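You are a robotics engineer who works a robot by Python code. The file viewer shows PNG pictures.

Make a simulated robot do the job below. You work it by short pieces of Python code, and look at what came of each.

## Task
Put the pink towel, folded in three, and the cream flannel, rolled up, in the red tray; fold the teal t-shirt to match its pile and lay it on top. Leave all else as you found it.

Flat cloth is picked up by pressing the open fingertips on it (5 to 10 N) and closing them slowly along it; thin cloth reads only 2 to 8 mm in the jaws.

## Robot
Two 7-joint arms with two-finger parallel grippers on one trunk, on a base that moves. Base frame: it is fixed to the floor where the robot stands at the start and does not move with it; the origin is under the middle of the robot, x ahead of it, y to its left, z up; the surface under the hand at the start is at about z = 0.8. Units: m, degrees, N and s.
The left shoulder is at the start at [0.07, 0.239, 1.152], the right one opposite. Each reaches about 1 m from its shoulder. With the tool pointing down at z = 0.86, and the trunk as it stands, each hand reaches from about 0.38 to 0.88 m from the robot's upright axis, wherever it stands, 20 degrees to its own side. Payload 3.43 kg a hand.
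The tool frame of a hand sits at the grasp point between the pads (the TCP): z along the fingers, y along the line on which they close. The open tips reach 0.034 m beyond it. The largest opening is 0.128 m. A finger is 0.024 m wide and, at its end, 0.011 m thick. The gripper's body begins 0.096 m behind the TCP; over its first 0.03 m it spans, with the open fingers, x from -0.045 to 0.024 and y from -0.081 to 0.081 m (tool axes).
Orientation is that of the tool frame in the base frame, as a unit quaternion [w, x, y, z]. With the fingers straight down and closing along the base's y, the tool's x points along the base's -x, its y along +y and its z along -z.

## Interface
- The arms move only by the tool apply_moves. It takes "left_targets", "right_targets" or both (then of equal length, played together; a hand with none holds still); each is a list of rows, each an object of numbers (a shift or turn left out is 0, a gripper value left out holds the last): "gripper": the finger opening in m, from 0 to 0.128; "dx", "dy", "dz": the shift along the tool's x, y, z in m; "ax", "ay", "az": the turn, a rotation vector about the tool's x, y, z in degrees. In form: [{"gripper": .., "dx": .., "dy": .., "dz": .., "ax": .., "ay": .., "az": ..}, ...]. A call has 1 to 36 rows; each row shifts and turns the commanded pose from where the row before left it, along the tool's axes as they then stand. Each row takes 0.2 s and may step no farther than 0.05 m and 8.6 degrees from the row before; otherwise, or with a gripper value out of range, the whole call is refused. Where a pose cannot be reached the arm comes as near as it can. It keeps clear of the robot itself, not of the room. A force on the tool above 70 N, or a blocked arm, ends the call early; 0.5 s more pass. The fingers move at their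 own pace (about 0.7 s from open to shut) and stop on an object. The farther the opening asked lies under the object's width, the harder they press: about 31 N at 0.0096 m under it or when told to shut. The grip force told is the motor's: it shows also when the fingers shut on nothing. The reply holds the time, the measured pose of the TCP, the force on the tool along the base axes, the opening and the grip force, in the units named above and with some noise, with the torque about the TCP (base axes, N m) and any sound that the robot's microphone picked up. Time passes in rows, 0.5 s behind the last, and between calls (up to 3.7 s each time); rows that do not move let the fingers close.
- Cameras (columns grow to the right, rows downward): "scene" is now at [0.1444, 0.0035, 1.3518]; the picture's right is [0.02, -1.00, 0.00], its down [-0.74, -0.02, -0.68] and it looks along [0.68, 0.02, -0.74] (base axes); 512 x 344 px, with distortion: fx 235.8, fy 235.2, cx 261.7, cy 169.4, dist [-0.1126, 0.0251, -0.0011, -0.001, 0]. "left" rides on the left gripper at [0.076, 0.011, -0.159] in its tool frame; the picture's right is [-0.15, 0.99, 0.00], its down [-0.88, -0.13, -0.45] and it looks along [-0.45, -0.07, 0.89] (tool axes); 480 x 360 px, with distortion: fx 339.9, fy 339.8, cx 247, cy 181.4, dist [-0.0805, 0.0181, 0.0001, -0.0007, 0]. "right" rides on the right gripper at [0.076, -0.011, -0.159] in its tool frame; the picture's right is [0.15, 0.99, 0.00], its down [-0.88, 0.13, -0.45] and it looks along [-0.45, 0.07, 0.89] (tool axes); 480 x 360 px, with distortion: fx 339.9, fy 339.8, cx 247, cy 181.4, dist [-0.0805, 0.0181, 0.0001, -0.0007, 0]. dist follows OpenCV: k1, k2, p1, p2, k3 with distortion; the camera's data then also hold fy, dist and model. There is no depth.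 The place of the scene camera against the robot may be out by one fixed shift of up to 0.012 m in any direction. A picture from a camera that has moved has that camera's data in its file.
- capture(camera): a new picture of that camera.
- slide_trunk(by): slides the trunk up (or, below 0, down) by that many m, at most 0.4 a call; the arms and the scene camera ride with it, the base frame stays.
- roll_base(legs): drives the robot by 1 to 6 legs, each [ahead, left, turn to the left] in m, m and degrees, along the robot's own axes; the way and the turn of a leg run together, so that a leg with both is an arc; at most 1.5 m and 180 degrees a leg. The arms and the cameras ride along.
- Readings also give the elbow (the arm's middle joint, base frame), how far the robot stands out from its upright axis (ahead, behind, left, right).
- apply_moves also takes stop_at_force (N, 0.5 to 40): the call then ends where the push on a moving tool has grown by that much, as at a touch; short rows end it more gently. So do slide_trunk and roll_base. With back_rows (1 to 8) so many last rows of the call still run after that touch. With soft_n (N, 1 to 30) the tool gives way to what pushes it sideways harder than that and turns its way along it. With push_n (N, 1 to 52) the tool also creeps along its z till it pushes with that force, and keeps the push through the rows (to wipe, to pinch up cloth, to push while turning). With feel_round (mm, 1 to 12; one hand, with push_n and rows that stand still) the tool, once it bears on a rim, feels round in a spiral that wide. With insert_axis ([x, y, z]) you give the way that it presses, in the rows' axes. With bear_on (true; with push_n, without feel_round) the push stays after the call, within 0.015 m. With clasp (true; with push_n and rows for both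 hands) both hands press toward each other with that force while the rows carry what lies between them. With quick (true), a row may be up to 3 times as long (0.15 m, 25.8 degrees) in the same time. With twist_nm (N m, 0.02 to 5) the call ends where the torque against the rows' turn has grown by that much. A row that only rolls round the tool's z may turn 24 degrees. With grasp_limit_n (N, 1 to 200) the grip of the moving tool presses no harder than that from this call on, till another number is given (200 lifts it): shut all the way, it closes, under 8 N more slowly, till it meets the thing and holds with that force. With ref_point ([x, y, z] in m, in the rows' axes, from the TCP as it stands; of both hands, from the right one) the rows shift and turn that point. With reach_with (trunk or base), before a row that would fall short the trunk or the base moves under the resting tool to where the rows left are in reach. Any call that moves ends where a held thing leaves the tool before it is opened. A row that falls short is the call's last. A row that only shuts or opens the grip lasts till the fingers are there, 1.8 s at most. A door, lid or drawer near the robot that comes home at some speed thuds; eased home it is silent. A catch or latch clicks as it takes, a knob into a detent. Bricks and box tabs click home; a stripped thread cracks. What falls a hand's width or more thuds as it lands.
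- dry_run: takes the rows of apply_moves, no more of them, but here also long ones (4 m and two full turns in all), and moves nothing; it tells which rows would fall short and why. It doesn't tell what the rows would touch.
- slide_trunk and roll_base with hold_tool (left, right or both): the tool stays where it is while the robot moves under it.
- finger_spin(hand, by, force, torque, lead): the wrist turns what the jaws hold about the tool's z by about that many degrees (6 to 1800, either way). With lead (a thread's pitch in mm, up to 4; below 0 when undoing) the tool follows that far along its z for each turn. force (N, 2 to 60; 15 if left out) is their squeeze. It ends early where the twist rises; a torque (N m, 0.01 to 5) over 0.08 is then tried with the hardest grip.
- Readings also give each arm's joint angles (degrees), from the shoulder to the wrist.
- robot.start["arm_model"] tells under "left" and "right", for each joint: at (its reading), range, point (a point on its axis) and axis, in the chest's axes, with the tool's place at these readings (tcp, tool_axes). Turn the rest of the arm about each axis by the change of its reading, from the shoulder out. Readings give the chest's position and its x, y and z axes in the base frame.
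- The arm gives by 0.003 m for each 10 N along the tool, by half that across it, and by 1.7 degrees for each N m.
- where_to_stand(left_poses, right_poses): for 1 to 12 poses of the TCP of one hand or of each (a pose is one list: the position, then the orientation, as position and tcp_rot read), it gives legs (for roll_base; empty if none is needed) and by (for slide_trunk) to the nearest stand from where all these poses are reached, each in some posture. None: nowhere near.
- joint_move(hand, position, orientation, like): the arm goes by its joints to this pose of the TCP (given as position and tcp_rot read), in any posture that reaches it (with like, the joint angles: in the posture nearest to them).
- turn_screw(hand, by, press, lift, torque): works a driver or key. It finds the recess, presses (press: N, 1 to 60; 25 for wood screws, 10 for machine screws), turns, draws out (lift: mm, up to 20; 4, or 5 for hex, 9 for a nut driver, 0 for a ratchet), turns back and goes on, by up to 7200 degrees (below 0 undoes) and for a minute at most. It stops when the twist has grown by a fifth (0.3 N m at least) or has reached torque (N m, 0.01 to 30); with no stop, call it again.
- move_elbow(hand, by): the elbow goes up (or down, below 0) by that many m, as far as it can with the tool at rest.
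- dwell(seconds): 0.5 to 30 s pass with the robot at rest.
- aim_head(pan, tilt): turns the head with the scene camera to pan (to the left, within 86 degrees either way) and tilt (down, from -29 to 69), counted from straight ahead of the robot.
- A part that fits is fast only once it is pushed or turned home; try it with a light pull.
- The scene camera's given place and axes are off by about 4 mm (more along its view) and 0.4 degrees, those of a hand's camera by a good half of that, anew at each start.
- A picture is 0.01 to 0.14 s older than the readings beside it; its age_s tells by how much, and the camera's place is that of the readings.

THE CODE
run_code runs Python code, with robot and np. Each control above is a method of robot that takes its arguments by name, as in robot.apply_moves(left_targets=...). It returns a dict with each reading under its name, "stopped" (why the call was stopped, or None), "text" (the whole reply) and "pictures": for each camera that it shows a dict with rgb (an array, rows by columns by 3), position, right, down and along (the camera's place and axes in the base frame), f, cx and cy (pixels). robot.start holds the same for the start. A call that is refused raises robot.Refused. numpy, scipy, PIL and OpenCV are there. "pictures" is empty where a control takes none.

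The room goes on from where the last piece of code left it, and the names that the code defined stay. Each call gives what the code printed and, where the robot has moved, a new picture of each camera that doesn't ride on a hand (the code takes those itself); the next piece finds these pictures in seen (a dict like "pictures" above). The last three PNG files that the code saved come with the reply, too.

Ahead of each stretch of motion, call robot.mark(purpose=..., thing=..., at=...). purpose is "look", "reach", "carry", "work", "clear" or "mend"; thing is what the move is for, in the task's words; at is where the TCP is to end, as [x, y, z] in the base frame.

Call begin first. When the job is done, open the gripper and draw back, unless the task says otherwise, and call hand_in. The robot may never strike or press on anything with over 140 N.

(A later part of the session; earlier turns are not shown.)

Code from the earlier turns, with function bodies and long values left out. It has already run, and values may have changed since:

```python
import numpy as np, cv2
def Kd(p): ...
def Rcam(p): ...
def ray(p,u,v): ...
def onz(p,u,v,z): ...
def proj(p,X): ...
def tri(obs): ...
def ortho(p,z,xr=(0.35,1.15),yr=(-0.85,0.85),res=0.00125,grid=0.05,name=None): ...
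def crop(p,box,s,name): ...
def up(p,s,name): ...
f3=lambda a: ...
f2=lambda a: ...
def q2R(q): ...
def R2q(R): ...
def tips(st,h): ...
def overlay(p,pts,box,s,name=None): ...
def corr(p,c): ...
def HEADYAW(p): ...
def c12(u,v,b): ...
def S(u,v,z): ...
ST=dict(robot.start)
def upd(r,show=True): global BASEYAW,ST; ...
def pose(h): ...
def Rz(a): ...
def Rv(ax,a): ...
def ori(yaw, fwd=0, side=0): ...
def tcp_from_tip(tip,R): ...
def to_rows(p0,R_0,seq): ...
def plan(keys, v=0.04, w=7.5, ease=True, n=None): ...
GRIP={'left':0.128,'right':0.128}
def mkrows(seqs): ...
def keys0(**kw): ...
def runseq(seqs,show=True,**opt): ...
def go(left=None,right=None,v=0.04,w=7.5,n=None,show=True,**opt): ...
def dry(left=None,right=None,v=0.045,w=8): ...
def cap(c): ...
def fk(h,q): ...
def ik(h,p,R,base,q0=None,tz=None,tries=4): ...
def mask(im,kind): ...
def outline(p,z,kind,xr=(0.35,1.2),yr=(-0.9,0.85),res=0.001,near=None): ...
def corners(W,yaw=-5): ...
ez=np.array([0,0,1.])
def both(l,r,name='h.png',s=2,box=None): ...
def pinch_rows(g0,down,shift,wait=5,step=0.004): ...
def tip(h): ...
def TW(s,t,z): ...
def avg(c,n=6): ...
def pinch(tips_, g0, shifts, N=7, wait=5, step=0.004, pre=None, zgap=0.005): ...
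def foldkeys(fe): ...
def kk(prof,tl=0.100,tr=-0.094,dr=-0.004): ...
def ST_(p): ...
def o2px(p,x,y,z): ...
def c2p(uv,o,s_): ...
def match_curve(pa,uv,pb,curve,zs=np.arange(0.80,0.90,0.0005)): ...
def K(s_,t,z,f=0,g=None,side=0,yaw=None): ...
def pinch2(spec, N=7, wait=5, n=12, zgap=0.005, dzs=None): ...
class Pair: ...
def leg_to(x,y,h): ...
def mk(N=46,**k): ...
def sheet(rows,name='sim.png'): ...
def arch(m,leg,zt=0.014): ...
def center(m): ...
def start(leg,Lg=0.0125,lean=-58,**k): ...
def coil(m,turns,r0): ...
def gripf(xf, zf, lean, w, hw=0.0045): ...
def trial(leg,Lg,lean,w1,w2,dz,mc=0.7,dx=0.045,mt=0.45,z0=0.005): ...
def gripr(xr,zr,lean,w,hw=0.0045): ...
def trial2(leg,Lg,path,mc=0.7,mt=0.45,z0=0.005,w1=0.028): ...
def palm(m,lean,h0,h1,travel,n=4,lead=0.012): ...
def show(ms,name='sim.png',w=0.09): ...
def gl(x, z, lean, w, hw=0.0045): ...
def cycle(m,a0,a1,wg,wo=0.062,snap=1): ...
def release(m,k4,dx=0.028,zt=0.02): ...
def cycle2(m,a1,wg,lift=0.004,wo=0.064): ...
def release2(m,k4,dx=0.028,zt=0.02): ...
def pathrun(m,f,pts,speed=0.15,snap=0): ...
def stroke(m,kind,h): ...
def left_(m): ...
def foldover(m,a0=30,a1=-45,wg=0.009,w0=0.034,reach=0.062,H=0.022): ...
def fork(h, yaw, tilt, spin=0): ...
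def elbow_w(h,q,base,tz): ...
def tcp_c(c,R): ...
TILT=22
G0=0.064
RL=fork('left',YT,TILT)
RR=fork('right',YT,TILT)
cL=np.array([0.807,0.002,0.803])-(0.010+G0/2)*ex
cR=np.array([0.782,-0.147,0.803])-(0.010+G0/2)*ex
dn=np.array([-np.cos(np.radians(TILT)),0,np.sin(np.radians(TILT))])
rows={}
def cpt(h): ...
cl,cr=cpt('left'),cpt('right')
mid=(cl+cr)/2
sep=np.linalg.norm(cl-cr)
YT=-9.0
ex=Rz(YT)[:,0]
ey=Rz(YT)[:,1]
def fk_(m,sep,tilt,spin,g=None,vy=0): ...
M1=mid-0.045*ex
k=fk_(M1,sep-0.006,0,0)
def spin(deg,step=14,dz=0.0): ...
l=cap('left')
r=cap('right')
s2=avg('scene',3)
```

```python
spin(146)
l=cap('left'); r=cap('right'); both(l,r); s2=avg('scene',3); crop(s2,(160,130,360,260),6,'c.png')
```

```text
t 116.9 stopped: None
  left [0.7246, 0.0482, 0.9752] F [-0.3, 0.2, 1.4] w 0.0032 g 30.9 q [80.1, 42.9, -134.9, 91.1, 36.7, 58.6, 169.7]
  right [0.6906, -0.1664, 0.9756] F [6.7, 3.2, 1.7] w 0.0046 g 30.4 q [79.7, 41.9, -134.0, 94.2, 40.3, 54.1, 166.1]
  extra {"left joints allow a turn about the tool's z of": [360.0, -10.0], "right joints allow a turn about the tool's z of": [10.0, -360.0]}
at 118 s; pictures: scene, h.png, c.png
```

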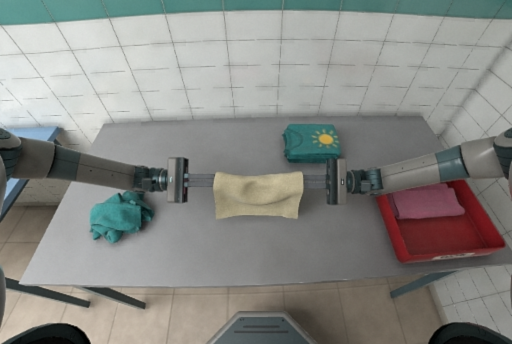

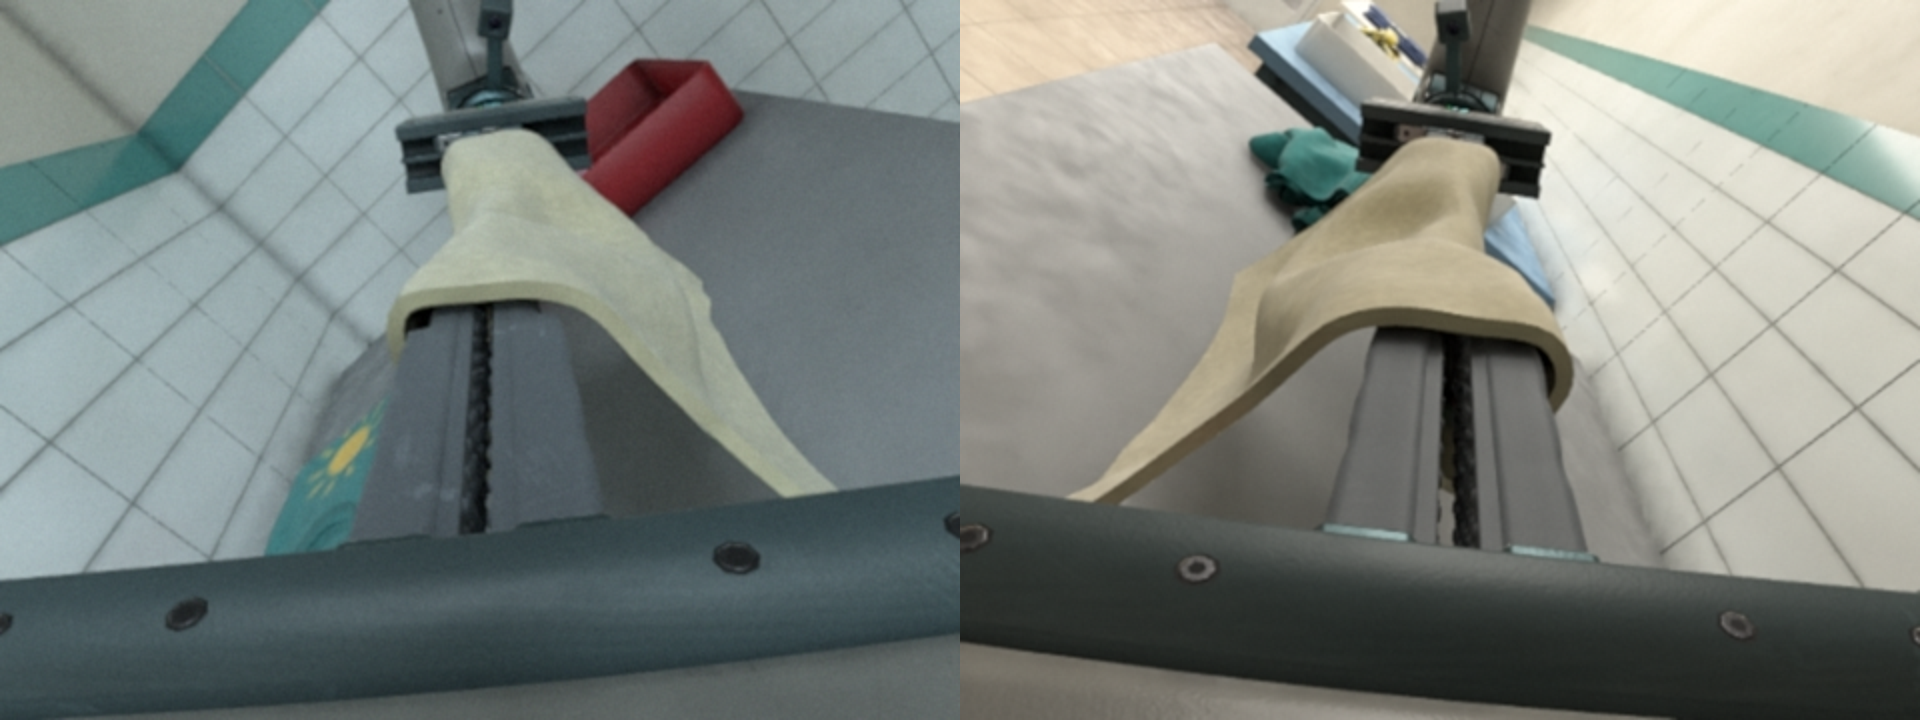

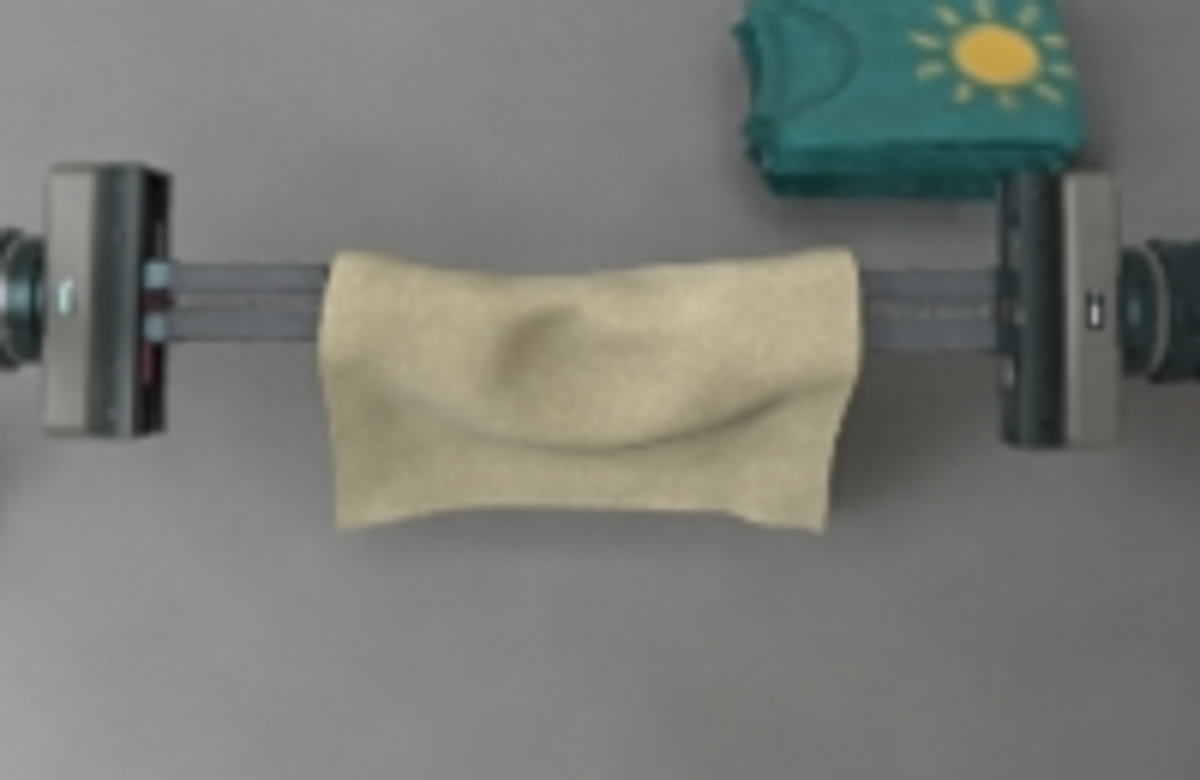

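```python
Mc=(tip('left')+tip('right'))/2; sepc=np.linalg.norm(tip('left')-tip('right')); print(Mc,sepc)
def fkeys(lst):
    ks=[fk_(*a) for a in lst]; return dict(left=[k['left'] for k in ks],right=[k['right'] for k in ks])
def at(ds,z): m=Mc+ds*ex; m[2]=z; return m
for ext in(10,20,30,40):
    kk_=fkeys([(at(0.025,0.945),sepc,0,326),(at(0.0,0.918),sepc,4,326+ext*0.2),(at(-0.05,0.885),sepc,12,326+ext*0.5),(at(-0.09,0.85),sepc,20,326+ext*0.8),(at(-0.105,0.829),sepc,25,326+ext)])
    print(ext); dry(**kk_)
```

```text
[ 0.70752794 -0.05908809  0.97552211] 0.14927786759186676
10
5 rows: every row is in reach
20
5 rows: every row is in reach
30
6 rows: left hand would fall short: row 5 (row 5: joint 3, 7 at its end (1 is at the shoulder); short by 0.019 m and 6.0 degrees; another posture of the arm reaches the last pose; with reach_with the robot looks for a place from which the rows are in reach)
40
7 rows: left hand would fall short: row 4, 5, 6, 7 (row 4: joint 3, 7 at its end (1 is at the shoulder); short by 0.029 m and 8.0 degrees; another posture of the arm reaches the last pose; with reach_with the robot looks for a place from which the rows are in reach)
right hand would fall short: row 6 (row 6: joint 3, 7 at its end (1 is at the shoulder); short by 0.023 m and 8.0 degrees; another posture of the arm reaches the last pose; with reach_with the robot looks for a place from which the rows are in reach)
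at 119 s; pictures: scene
```

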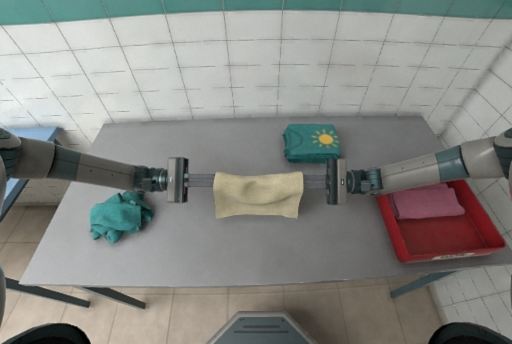

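```python
ext=15
kk_=fkeys([(at(0.025,0.945),sepc,0,326),(at(0.0,0.918),sepc,4,326+ext*0.2),(at(-0.05,0.885),sepc,12,326+ext*0.5),(at(-0.09,0.85),sepc,20,326+ext*0.8),(at(-0.105,0.829),sepc,25,326+ext)])
robot.mark(purpose='work',thing='cream flannel',at=list(kk_['left'][-1][0]))
go(**kk_,v=0.018,w=5)
l=cap('left'); r=cap('right'); both(l,r); s2=avg('scene',3); crop(s2,(160,160,360,290),6,'c.png')
```

```text
t 122.0 stopped: None
  left [0.6189, 0.0602, 0.8446] F [-1.3, -4.9, 4.1] w 0.0032 g 31.2 q [77.5, 42.9, -142.7, 104.6, 42.2, 28.6, 167.4]
  right [0.5862, -0.1438, 0.844] F [6.8, 7.9, 2.8] w 0.0046 g 30.5 q [74.5, 42.1, -138.5, 106.7, 48.8, 23.9, 161.4]
  extra {"left joints allow a turn about the tool's z of": [360.0, -10.0], "right joints allow a turn about the tool's z of": [20.0, -360.0]}
at 122 s; pictures: scene, h.png, c.png
```

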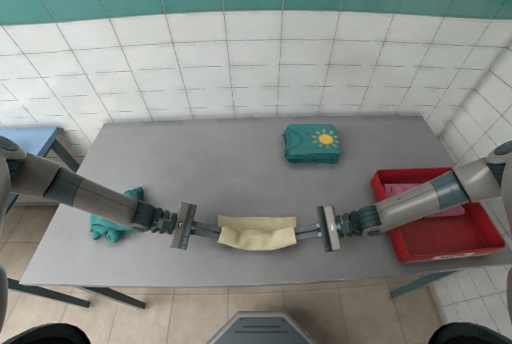

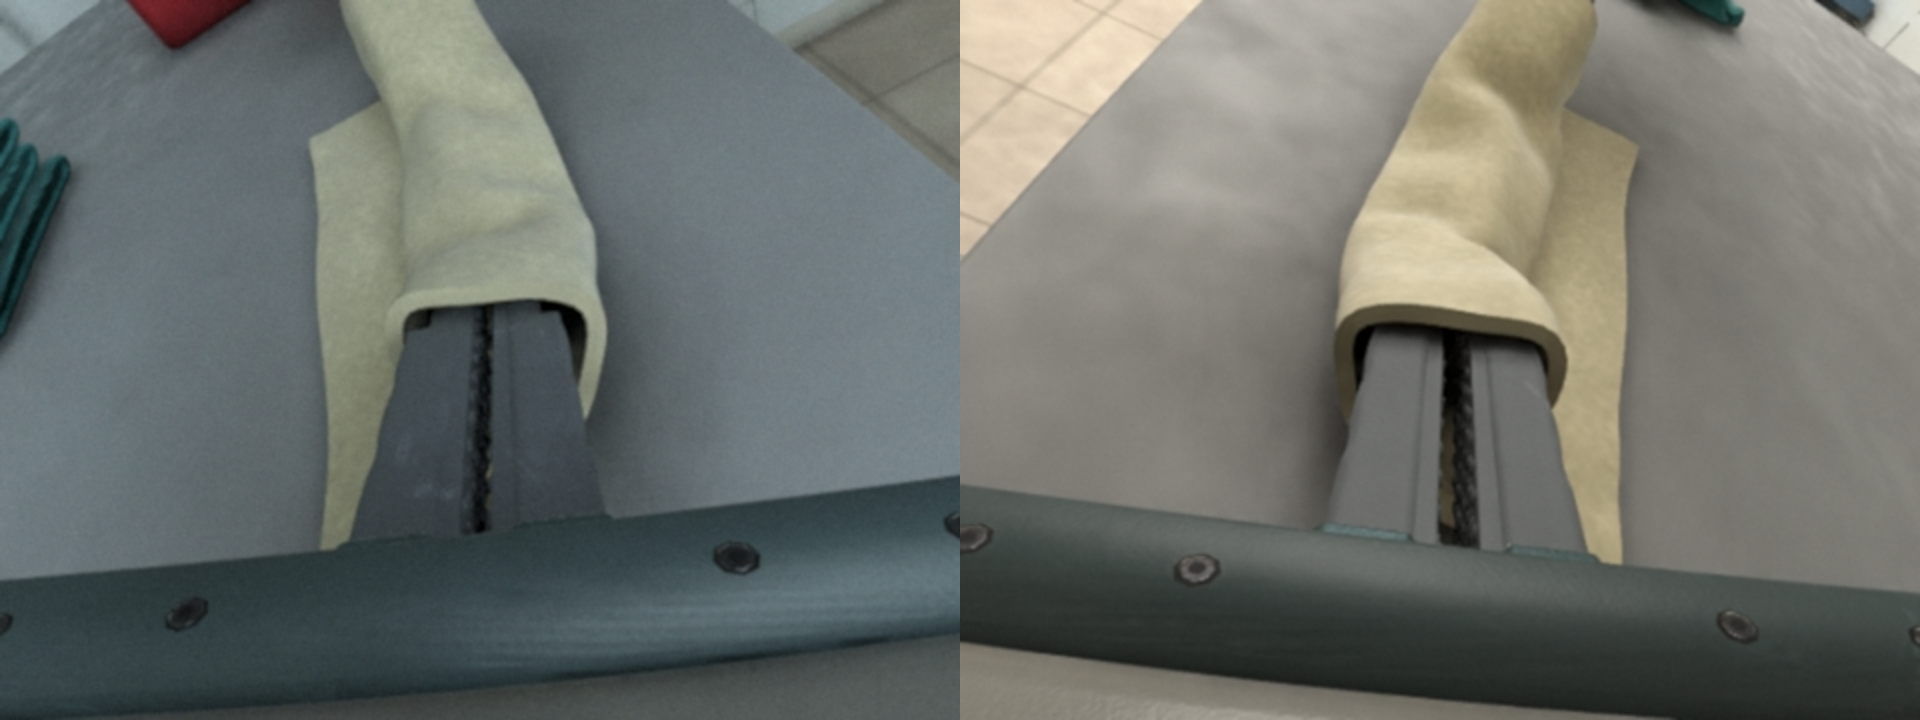

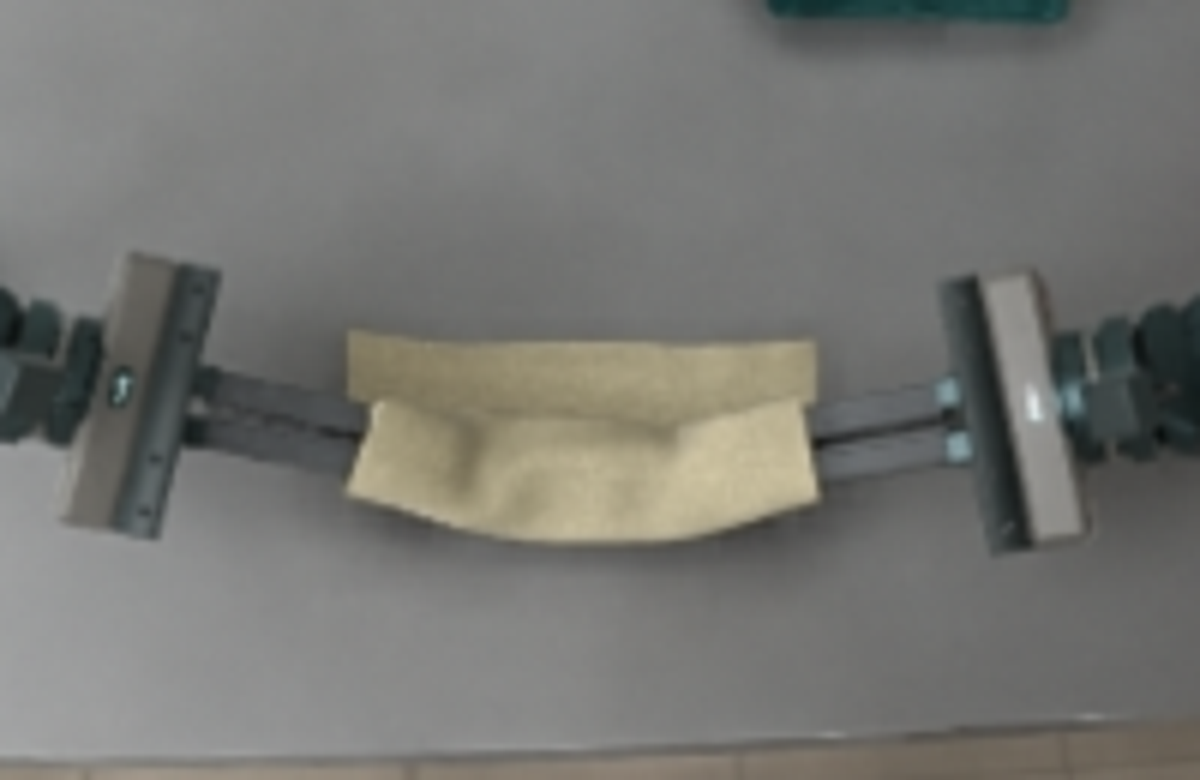

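```python
rows=[dict(gripper=0.008,dz=0.0005),dict(gripper=0.012,dz=0.0005),dict(dz=-0.001)]+[dict(dz=-d_) for d_ in(0.003,0.006,0.009,0.011,0.012,0.012,0.012,0.010,0.006)]
d=robot.dry_run(left_targets=rows,right_targets=rows); print(d['text'])
if 'every row' in d['text']:
    robot.mark(purpose='clear',thing='cream flannel',at=list(pose('left')[0]-0.08*pose('left')[1][:,2]))
    upd(robot.apply_moves(left_targets=rows,right_targets=rows)); GRIP.update(left=0.012,right=0.012)
    l=cap('left'); r=cap('right'); both(l,r); s2=avg('scene',3); crop(s2,(160,160,360,290),6,'c.png')
```

```text
left hand would fall short: row 10, 12 (row 10: joint 3, 7 at its end (1 is at the shoulder); short by 0.014 m and 1.0 degrees; another posture of the arm reaches the last pose; with reach_with the robot looks for a place from which the rows are in reach)
at 122 s; pictures: scene
```

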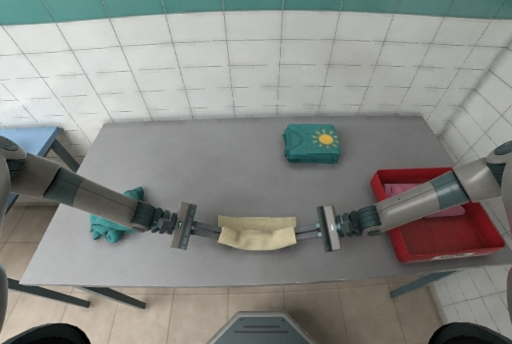

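```python
ds=(0.003,0.006,0.009,0.011,0.012,0.012,0.012,0.010,0.006); az=(0,0,0.5,1,1.5,2,3,4,5)
head=[dict(gripper=0.008,dz=0.0005),dict(gripper=0.012,dz=0.0005),dict(dz=-0.001)]
L=head+[dict(dz=-d_,az=a) for d_,a in zip(ds,az)]; R_=head+[dict(dz=-d_,az=-a) for d_,a in zip(ds,az)]
d=robot.dry_run(left_targets=L,right_targets=R_); print(d['text'])
if 'every row' in d['text']:
    robot.mark(purpose='clear',thing='cream flannel',at=list(pose('left')[0]-0.08*pose('left')[1][:,2]))
    upd(robot.apply_moves(left_targets=L,right_targets=R_)); GRIP.update(left=0.012,right=0.012)
    l=cap('left'); r=cap('right'); both(l,r); s2=avg('scene',3); crop(s2,(160,160,360,290),6,'c.png')
```

```text
every row is in reach
t 135.5 stopped: None
  left [0.6306, 0.1343, 0.8786] F [-0.1, 0.2, 1.4] w 0.0124 g 0.1 q [84.3, 52.3, -146.4, 105.9, 26.9, 33.2, 163.4]
  right [0.5746, -0.2192, 0.8781] F [5.6, 2.2, 1.2] w 0.0124 g 0.0 q [83.4, 50.0, -146.2, 108.8, 36.0, 29.6, 155.7]
  extra {"left joints allow a turn about the tool's z of": [360.0, -10.0], "right joints allow a turn about the tool's z of": [10.0, -360.0]}
at 136 s; pictures: scene, h.png, c.png
```

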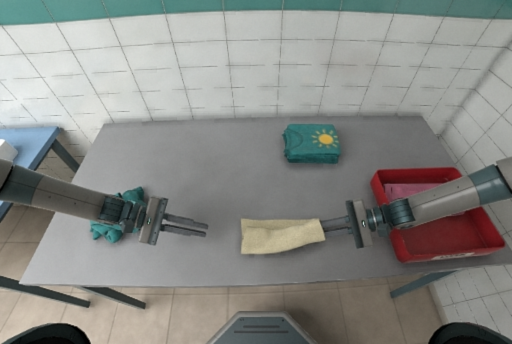

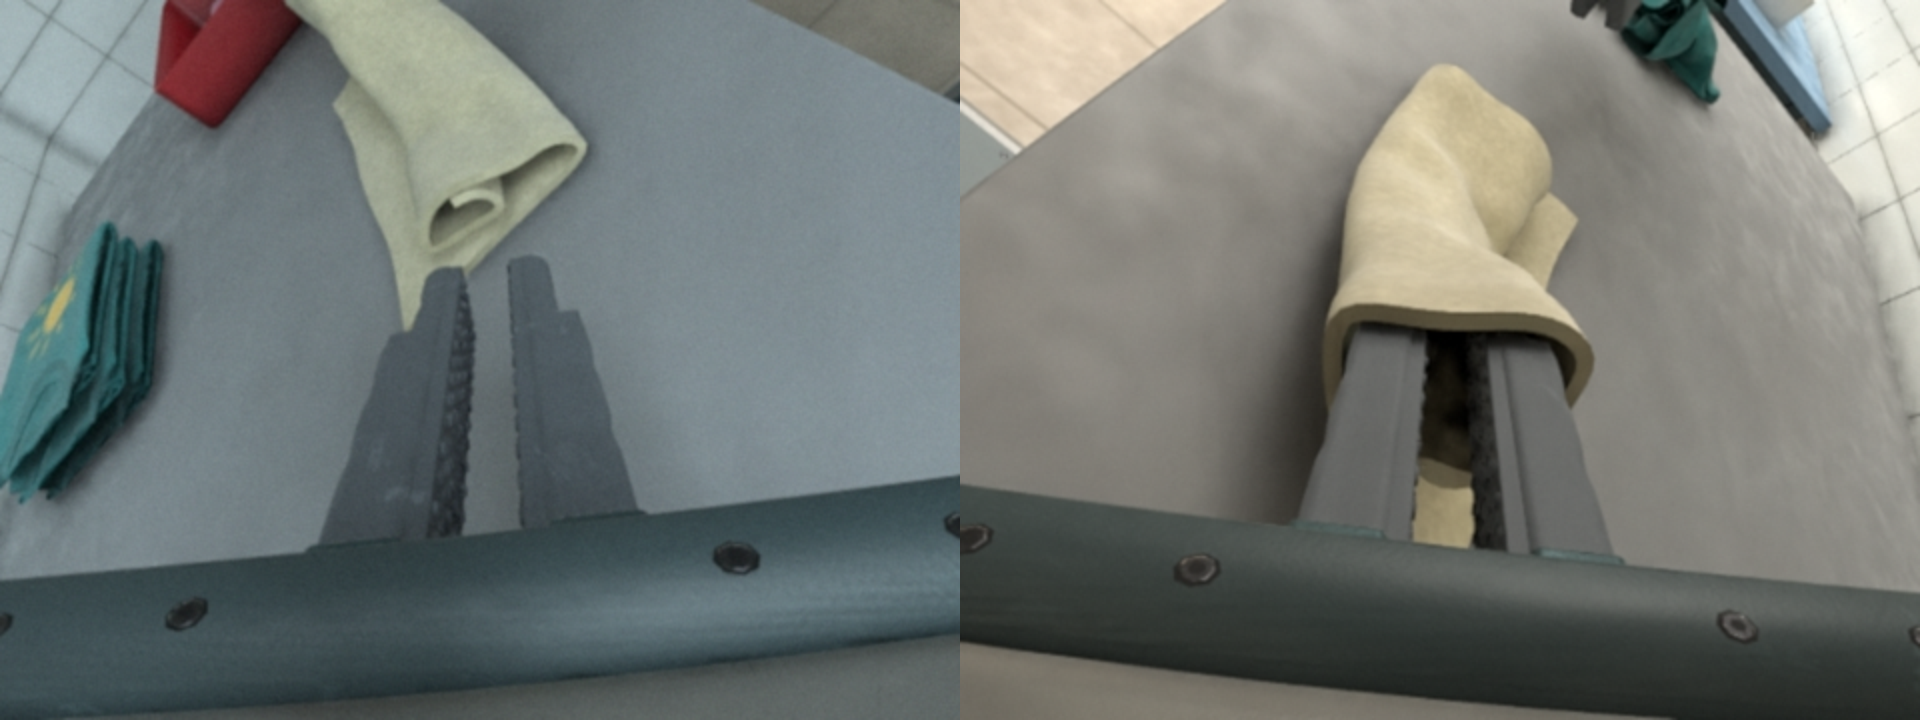

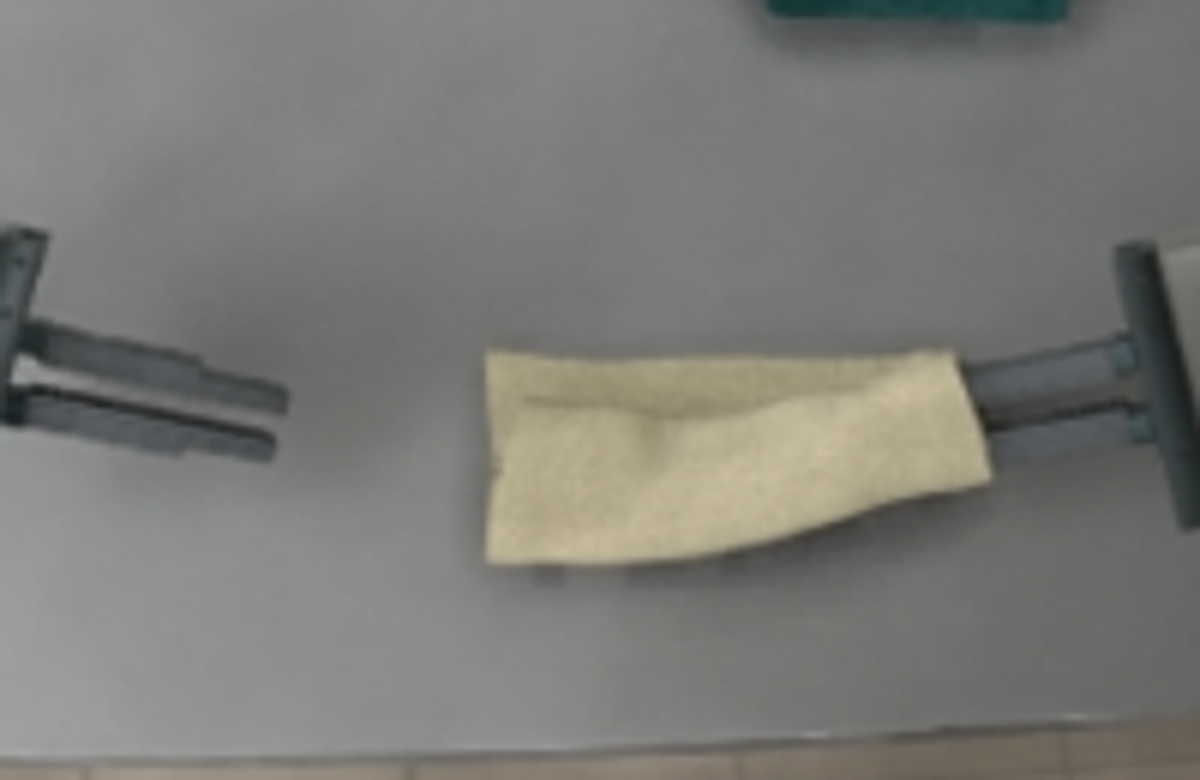

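```python
crop(l,(150,20,320,180),7,'l.png')
ortho(s2,0.815,(0.48,0.74),(-0.28,0.05),0.0004,name='o.png')
for n,uv,z in[('rear bend',(588,147),0.81),('front bend',(426,238),0.815),('inner bend',(503,205),0.815),('edge',(452,203),0.822),('tail corner',(408,335),0.803)]:
    print(n,[np.round(onz(l,f2(uv[0]),f2(uv[1]),z_),3) for z_ in(z,z+0.01)])
```

```text
rear bend [array([0.563, 0.016, 0.81 ]), array([0.565, 0.029, 0.82 ])]
front bend [array([ 0.645, -0.027,  0.815]), array([ 0.642, -0.011,  0.825])]
inner bend [array([0.606, 0.004, 0.815]), array([0.606, 0.018, 0.825])]
edge [array([ 0.622, -0.019,  0.822]), array([ 0.621, -0.003,  0.832])]
tail corner [array([ 0.685, -0.001,  0.803]), array([0.68 , 0.012, 0.813])]
at 136 s; pictures: l.png, o.png
```

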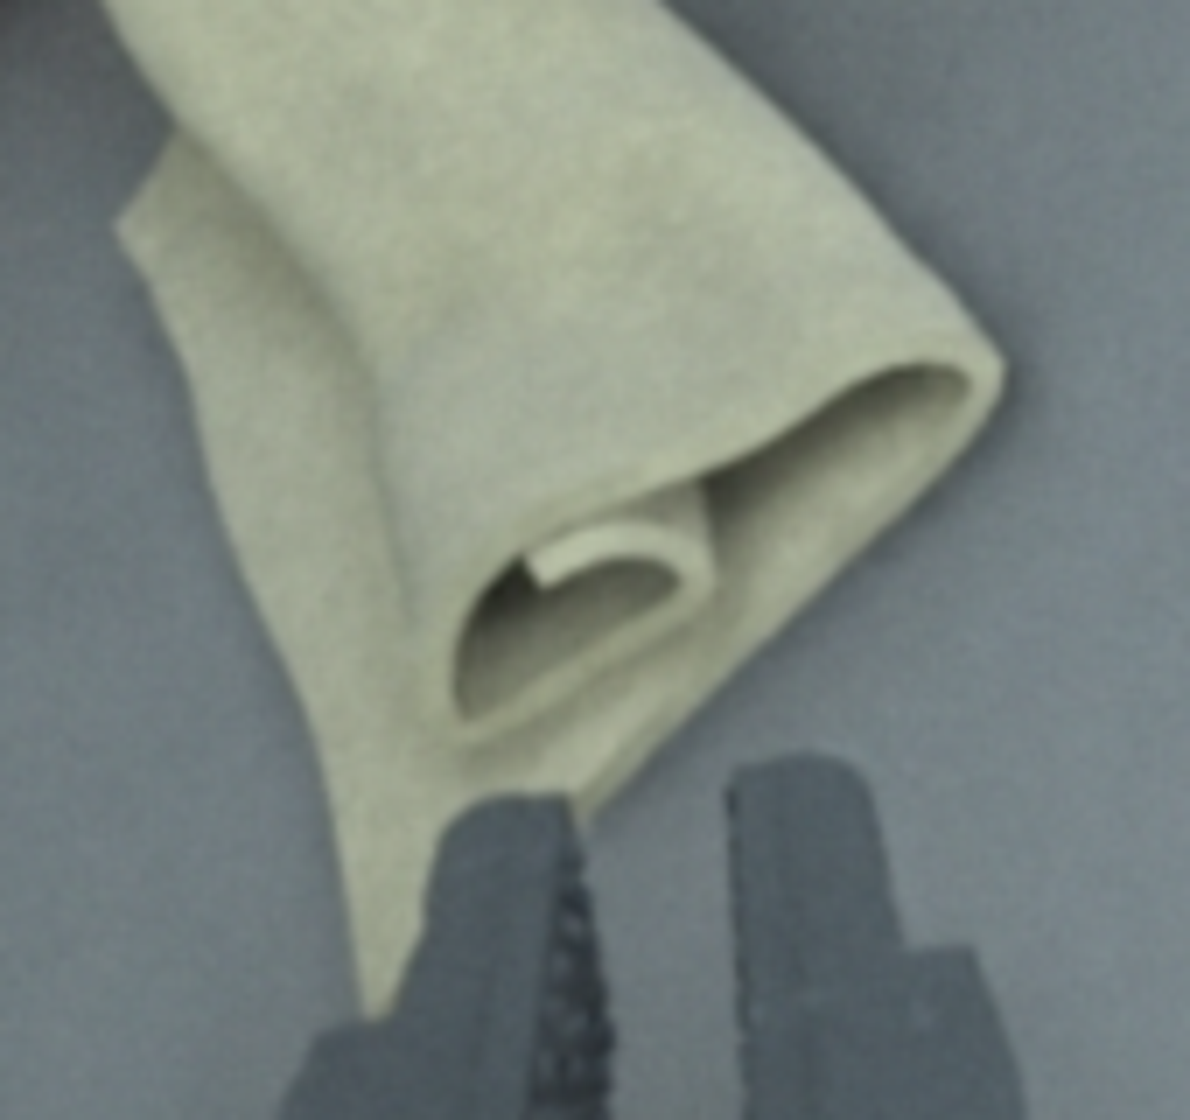

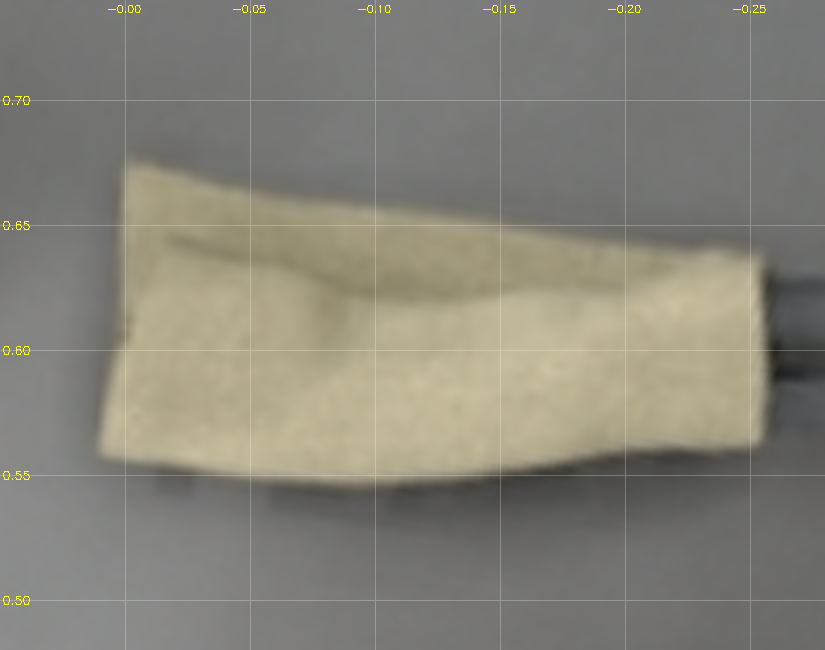

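```python
def rollrows(h,deg,step=22):
    n=int(np.ceil(abs(deg)/step))+1; sp=np.ones(n); sp[0]=0.5; sp[-1]=0.5; sp/=sp.sum(); sg=-1 if h=='left' else 1
    return [dict(az=float(sg*deg*k)) for k in sp]
def spin_of(h,yaw,tilt):
    D=fork(h,yaw,tilt,0).T@pose(h)[1]; a=np.degrees(np.arctan2(D[1,0],D[0,0])); return (-a if h=='left' else a)%360
sp0=spin_of('left',YT,25); print(sp0)
Ra=fork('left',YT,25,sp0-14); pa=tcp_from_tip([0.632,0.06,0.885],Ra)
rows=to_rows(*pose('left'),plan(keys0(left=[(pa,Ra,0.03)]),n=3,ease=False)['left'])+rollrows('left',-(sp0-14))
rows[5]['gripper']=0.056
Rb=fork('left',YT,25,0); RG=fork('left',YT,19); cG=np.array([0.616,-0.040,0.811])
GRIP['left']=0.056
rows+=to_rows(pa,Rb,plan({'left':[(pa,Rb,None),(tcp_c(cG+[0.004,0.02,0.045],RG),RG,None),(tcp_c(cG+[0,0,0.024],RG),RG,None)]},v=0.03)['left'])
d=robot.dry_run(left_targets=rows); print(len(rows),d['text'])
if 'every row' in d['text']:
    robot.mark(purpose='reach',thing='cream flannel',at=list(tcp_c(cG,RG)))
    upd(robot.apply_moves(left_targets=rows))
    l=cap('left'); r=cap('right'); both(l,r); s2=avg('scene',3); crop(s2,(180,170,380,290),6,'c.png')
```

```text
324.4365032199957
25 every row is in reach
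t 141.0 stopped: None
  left [0.6206, -0.0119, 0.8566] F [-0.4, 0.6, 1.5] w 0.0562 g 0.0 q [28.5, 45.0, -68.1, 103.1, -59.2, 34.3, -87.8]
  right [0.5747, -0.2194, 0.8779] F [5.2, 2.6, 1.8] w 0.0124 g 0.0 q [83.4, 49.9, -146.3, 108.7, 36.0, 29.7, 155.8]
  extra {"left joints allow a turn about the tool's z of": [90.0, -360.0]}
at 141 s; pictures: scene, h.png, c.png
```

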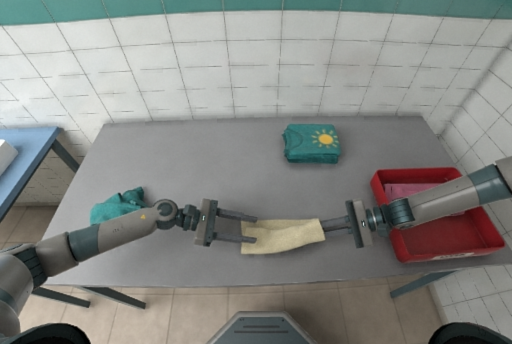

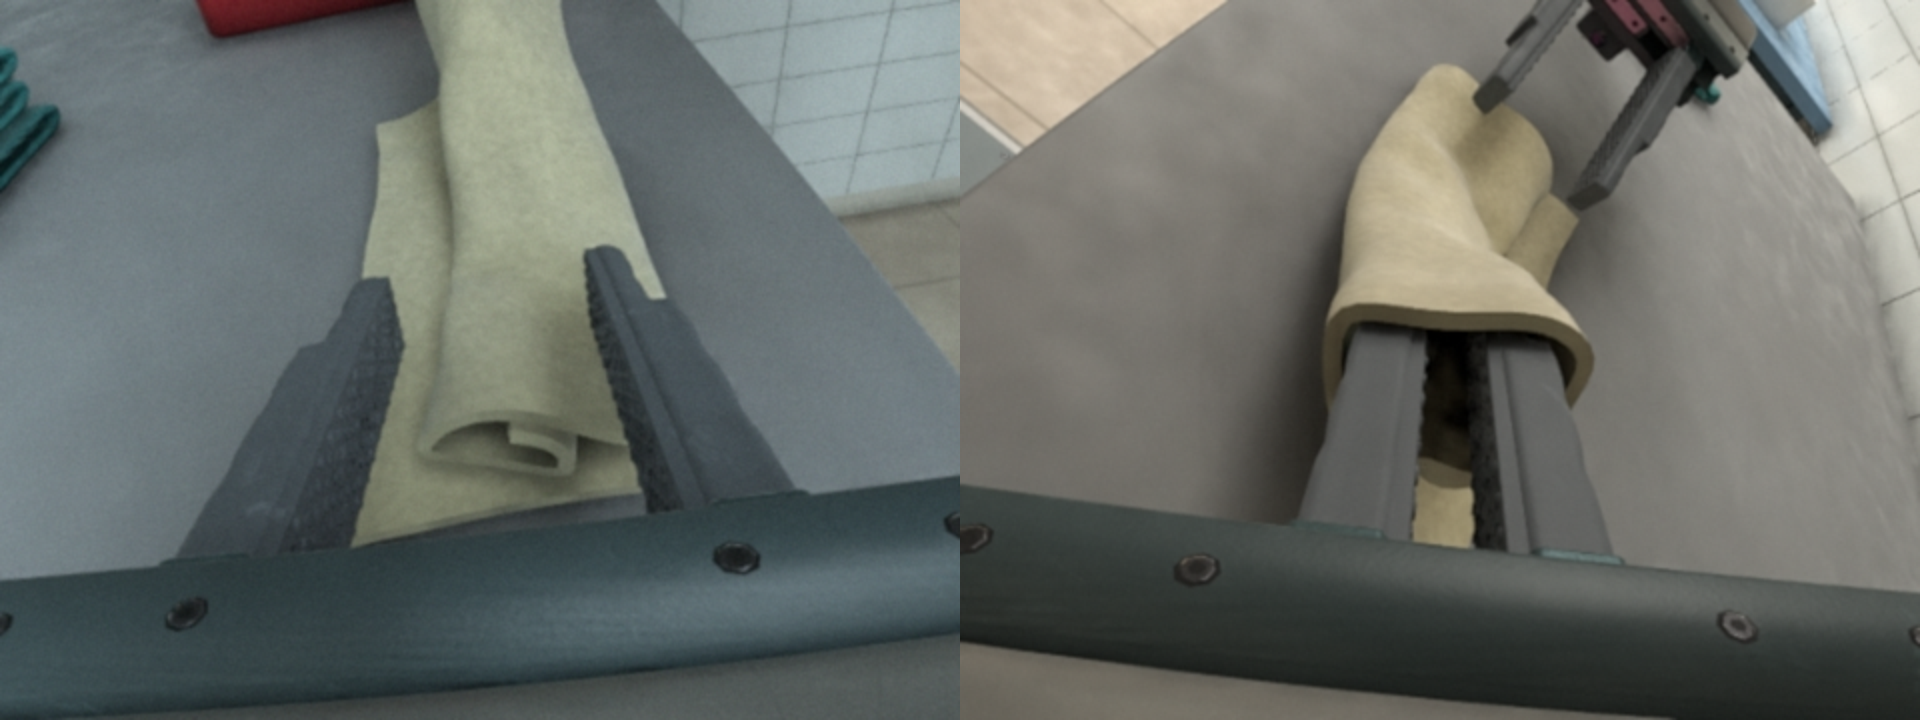

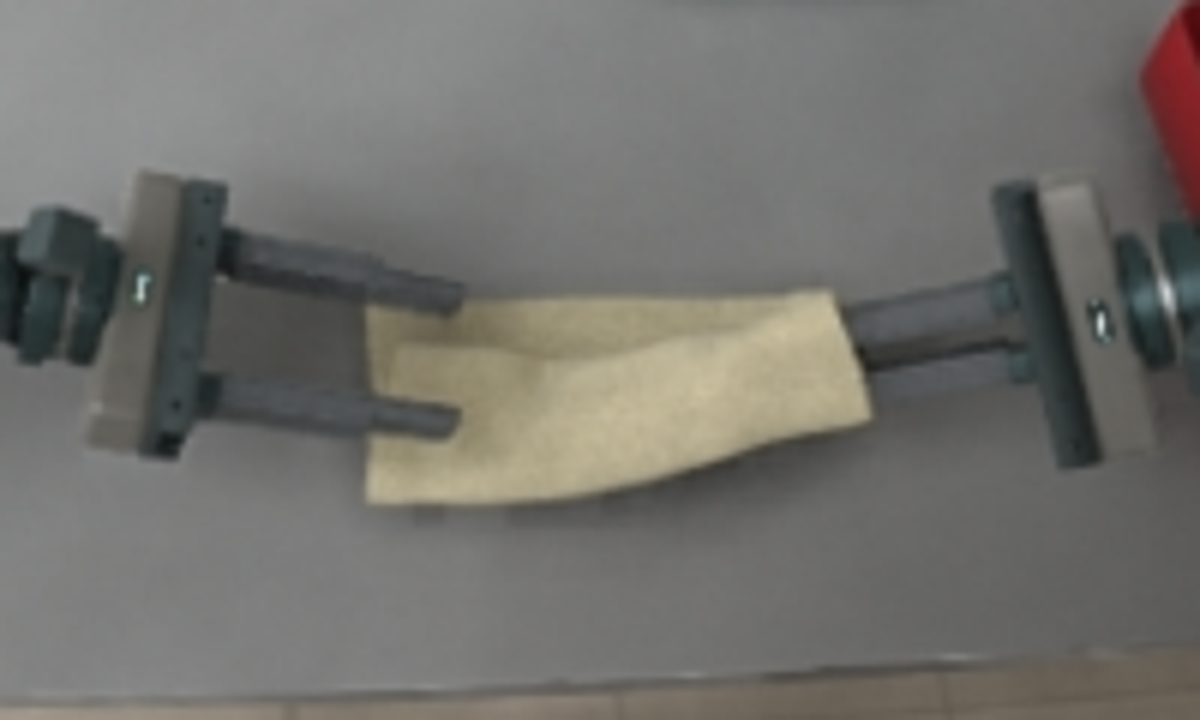

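```python
print(ST['left_elbow'])
for n,uv,z in[('front bend',(418,455),0.812),('front side',(436,370),0.815),('front side2',(452,270),0.815),('inner bend',(577,460),0.813),('tail edge',(500,515),0.805)]:
    print(n,np.round(onz(l,f2(uv[0]),f2(uv[1]),z),3))
```

```text
[0.492, 0.486, 1.042]
front bend [ 0.651 -0.02   0.812]
front side [ 0.639 -0.051  0.815]
front side2 [ 0.625 -0.103  0.815]
inner bend [ 0.604 -0.002  0.813]
tail edge [0.63  0.005 0.805]
at 141 s; pictures: none, as the robot has not moved
```

```python
cG=np.array([0.614,-0.048,0.811])
def close_seq(p,R,g0,n=8,g1=0.0):
    return [(p+R[:,2]*1e-4*((i%2)-0.5),R,g0+(g1-g0)*i/n) for i in range(1,n+1)]+[(p,R,None)]*2
pG=tcp_c(cG,RG)
q=plan(keys0(left=[(pG+0.014*ez,RG,0.064),(pG,RG,0.064)]),v=0.008)['left']+close_seq(pG,RG,0.064)
runseq({'left':q})
l=cap('left'); r=cap('right'); both(l,r); s2=avg('scene',3); crop(s2,(180,170,380,290),6,'c.png')
```

```text
t 154.7 stopped: None
  left [0.6185, -0.0209, 0.8337] F [0.0, 1.3, 2.1] w 0.0134 g 31.4 q [26.4, 42.5, -67.2, 99.5, -58.3, 34.9, -90.8]
  right [0.5747, -0.2194, 0.8779] F [5.4, 2.4, 2.0] w 0.0124 g 0.0 q [83.4, 49.9, -146.3, 108.6, 36.0, 29.7, 155.8]
  extra {"left joints allow a turn about the tool's z of": [90.0, -360.0]}
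at 155 s; pictures: scene, h.png, c.png
```

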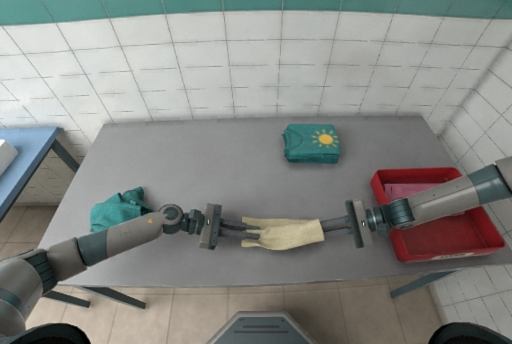

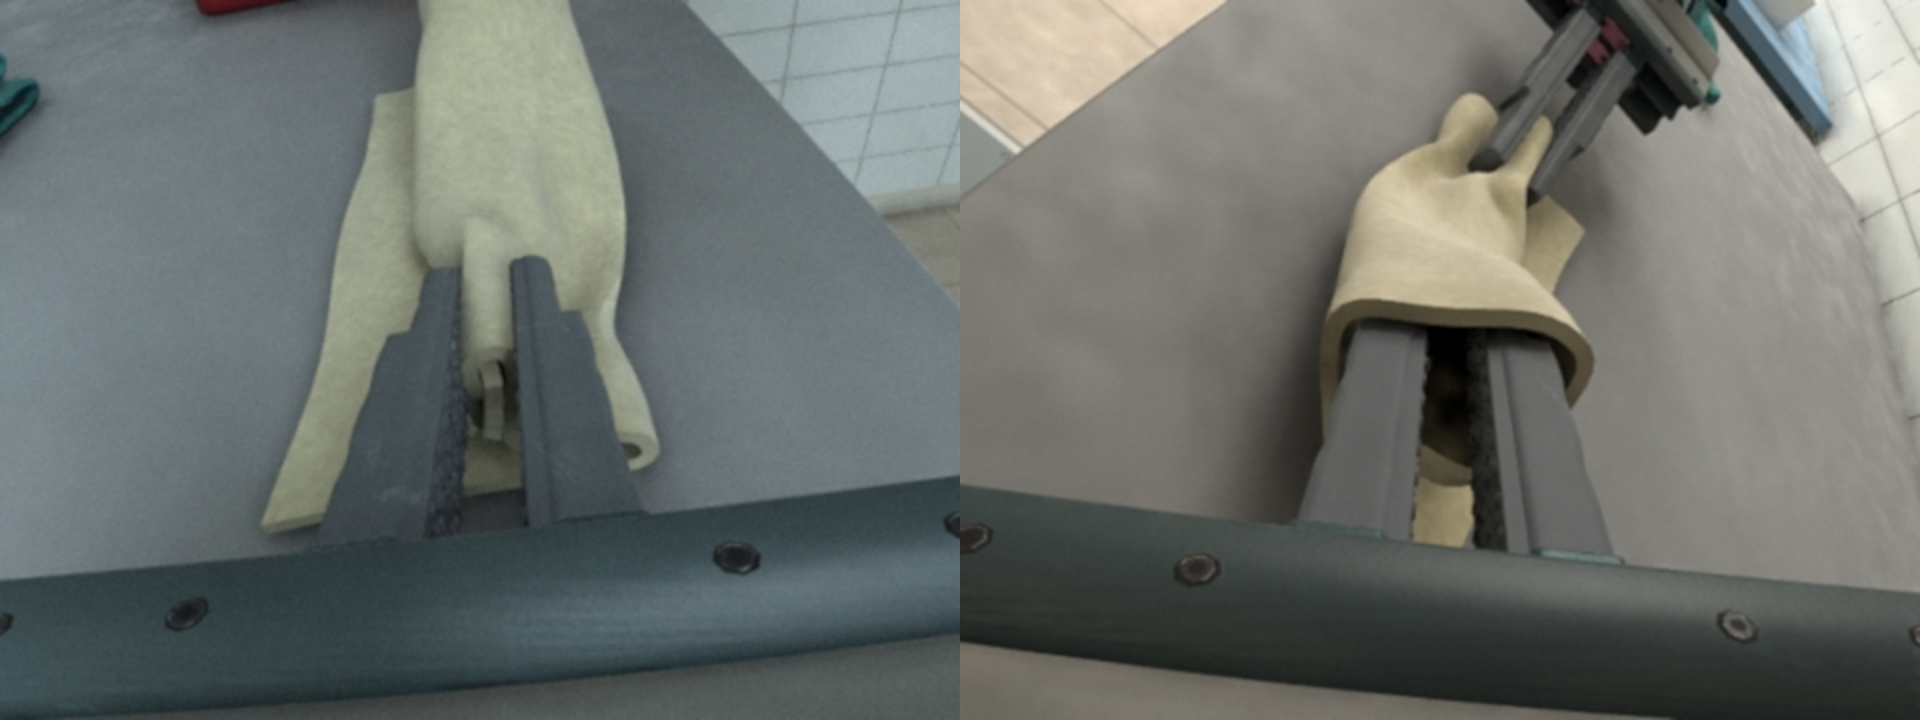

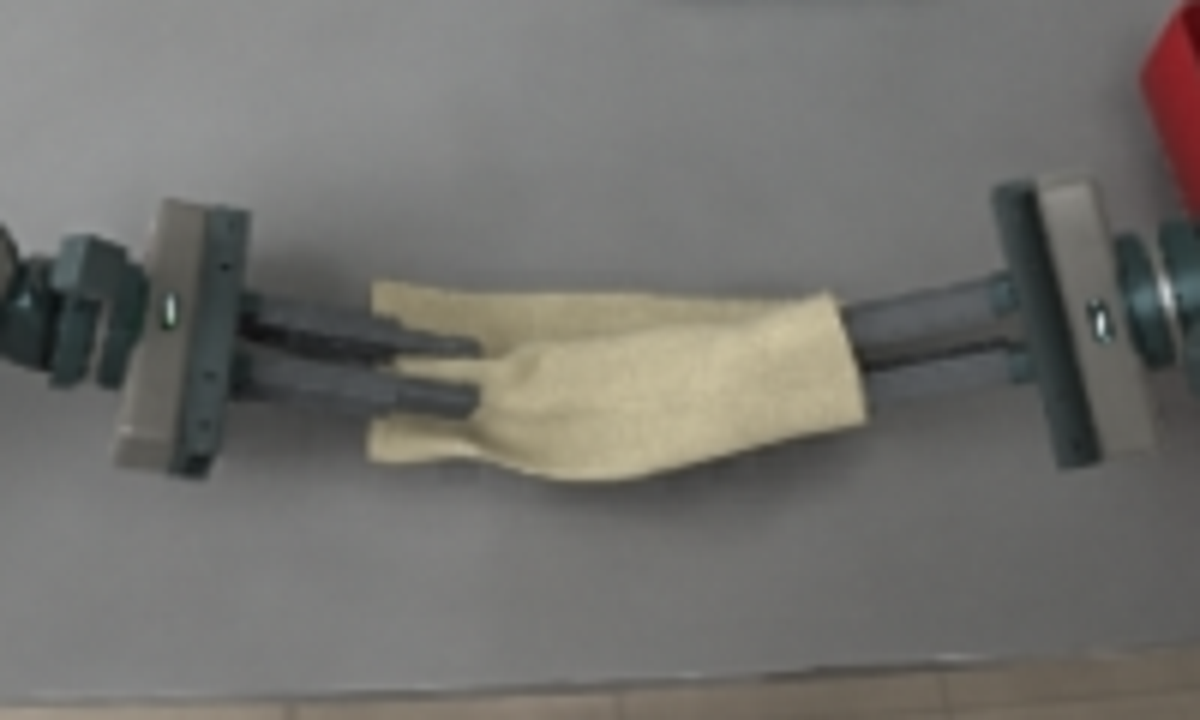

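```python
pl,Rl=pose('left'); p_r,Rr=pose('right')
kl=[(pl+0.012*ey-0.006*ex,Rl),(pl+0.042*ey-0.018*ex,Rl)]
kr=[(p_r-0.006*ey-0.022*ez-0.004*ex,Rr,0.009),(p_r-0.042*ey-0.020*ez-0.012*ex,Rr,0.009)]
d=dry(left=kl,right=kr,v=0.012)
if 'every row' in d['text']:
    robot.mark(purpose='clear',thing='cream flannel',at=list(kr[-1][0]))
    go(left=kl,right=kr,v=0.007)
    l=cap('left'); r=cap('right'); both(l,r); s2=avg('scene',3); crop(s2,(180,170,380,290),6,'c.png')
```

```text
6 rows: every row is in reach
t 158.2 stopped: None
  left [0.6072, 0.024, 0.8332] F [0.3, -0.1, 2.5] w 0.0134 g 30.1 q [22.4, 47.1, -63.7, 101.0, -54.9, 37.6, -95.6]
  right [0.5567, -0.2594, 0.8575] F [5.1, 2.4, 2.4] w 0.0088 g 0.0 q [81.5, 53.0, -147.8, 104.7, 30.5, 34.7, 157.6]
  extra {"left joints allow a turn about the tool's z of": [90.0, -350.0], "right joints allow a turn about the tool's z of": [10.0, -360.0]}
at 158 s; pictures: scene, h.png, c.png
```

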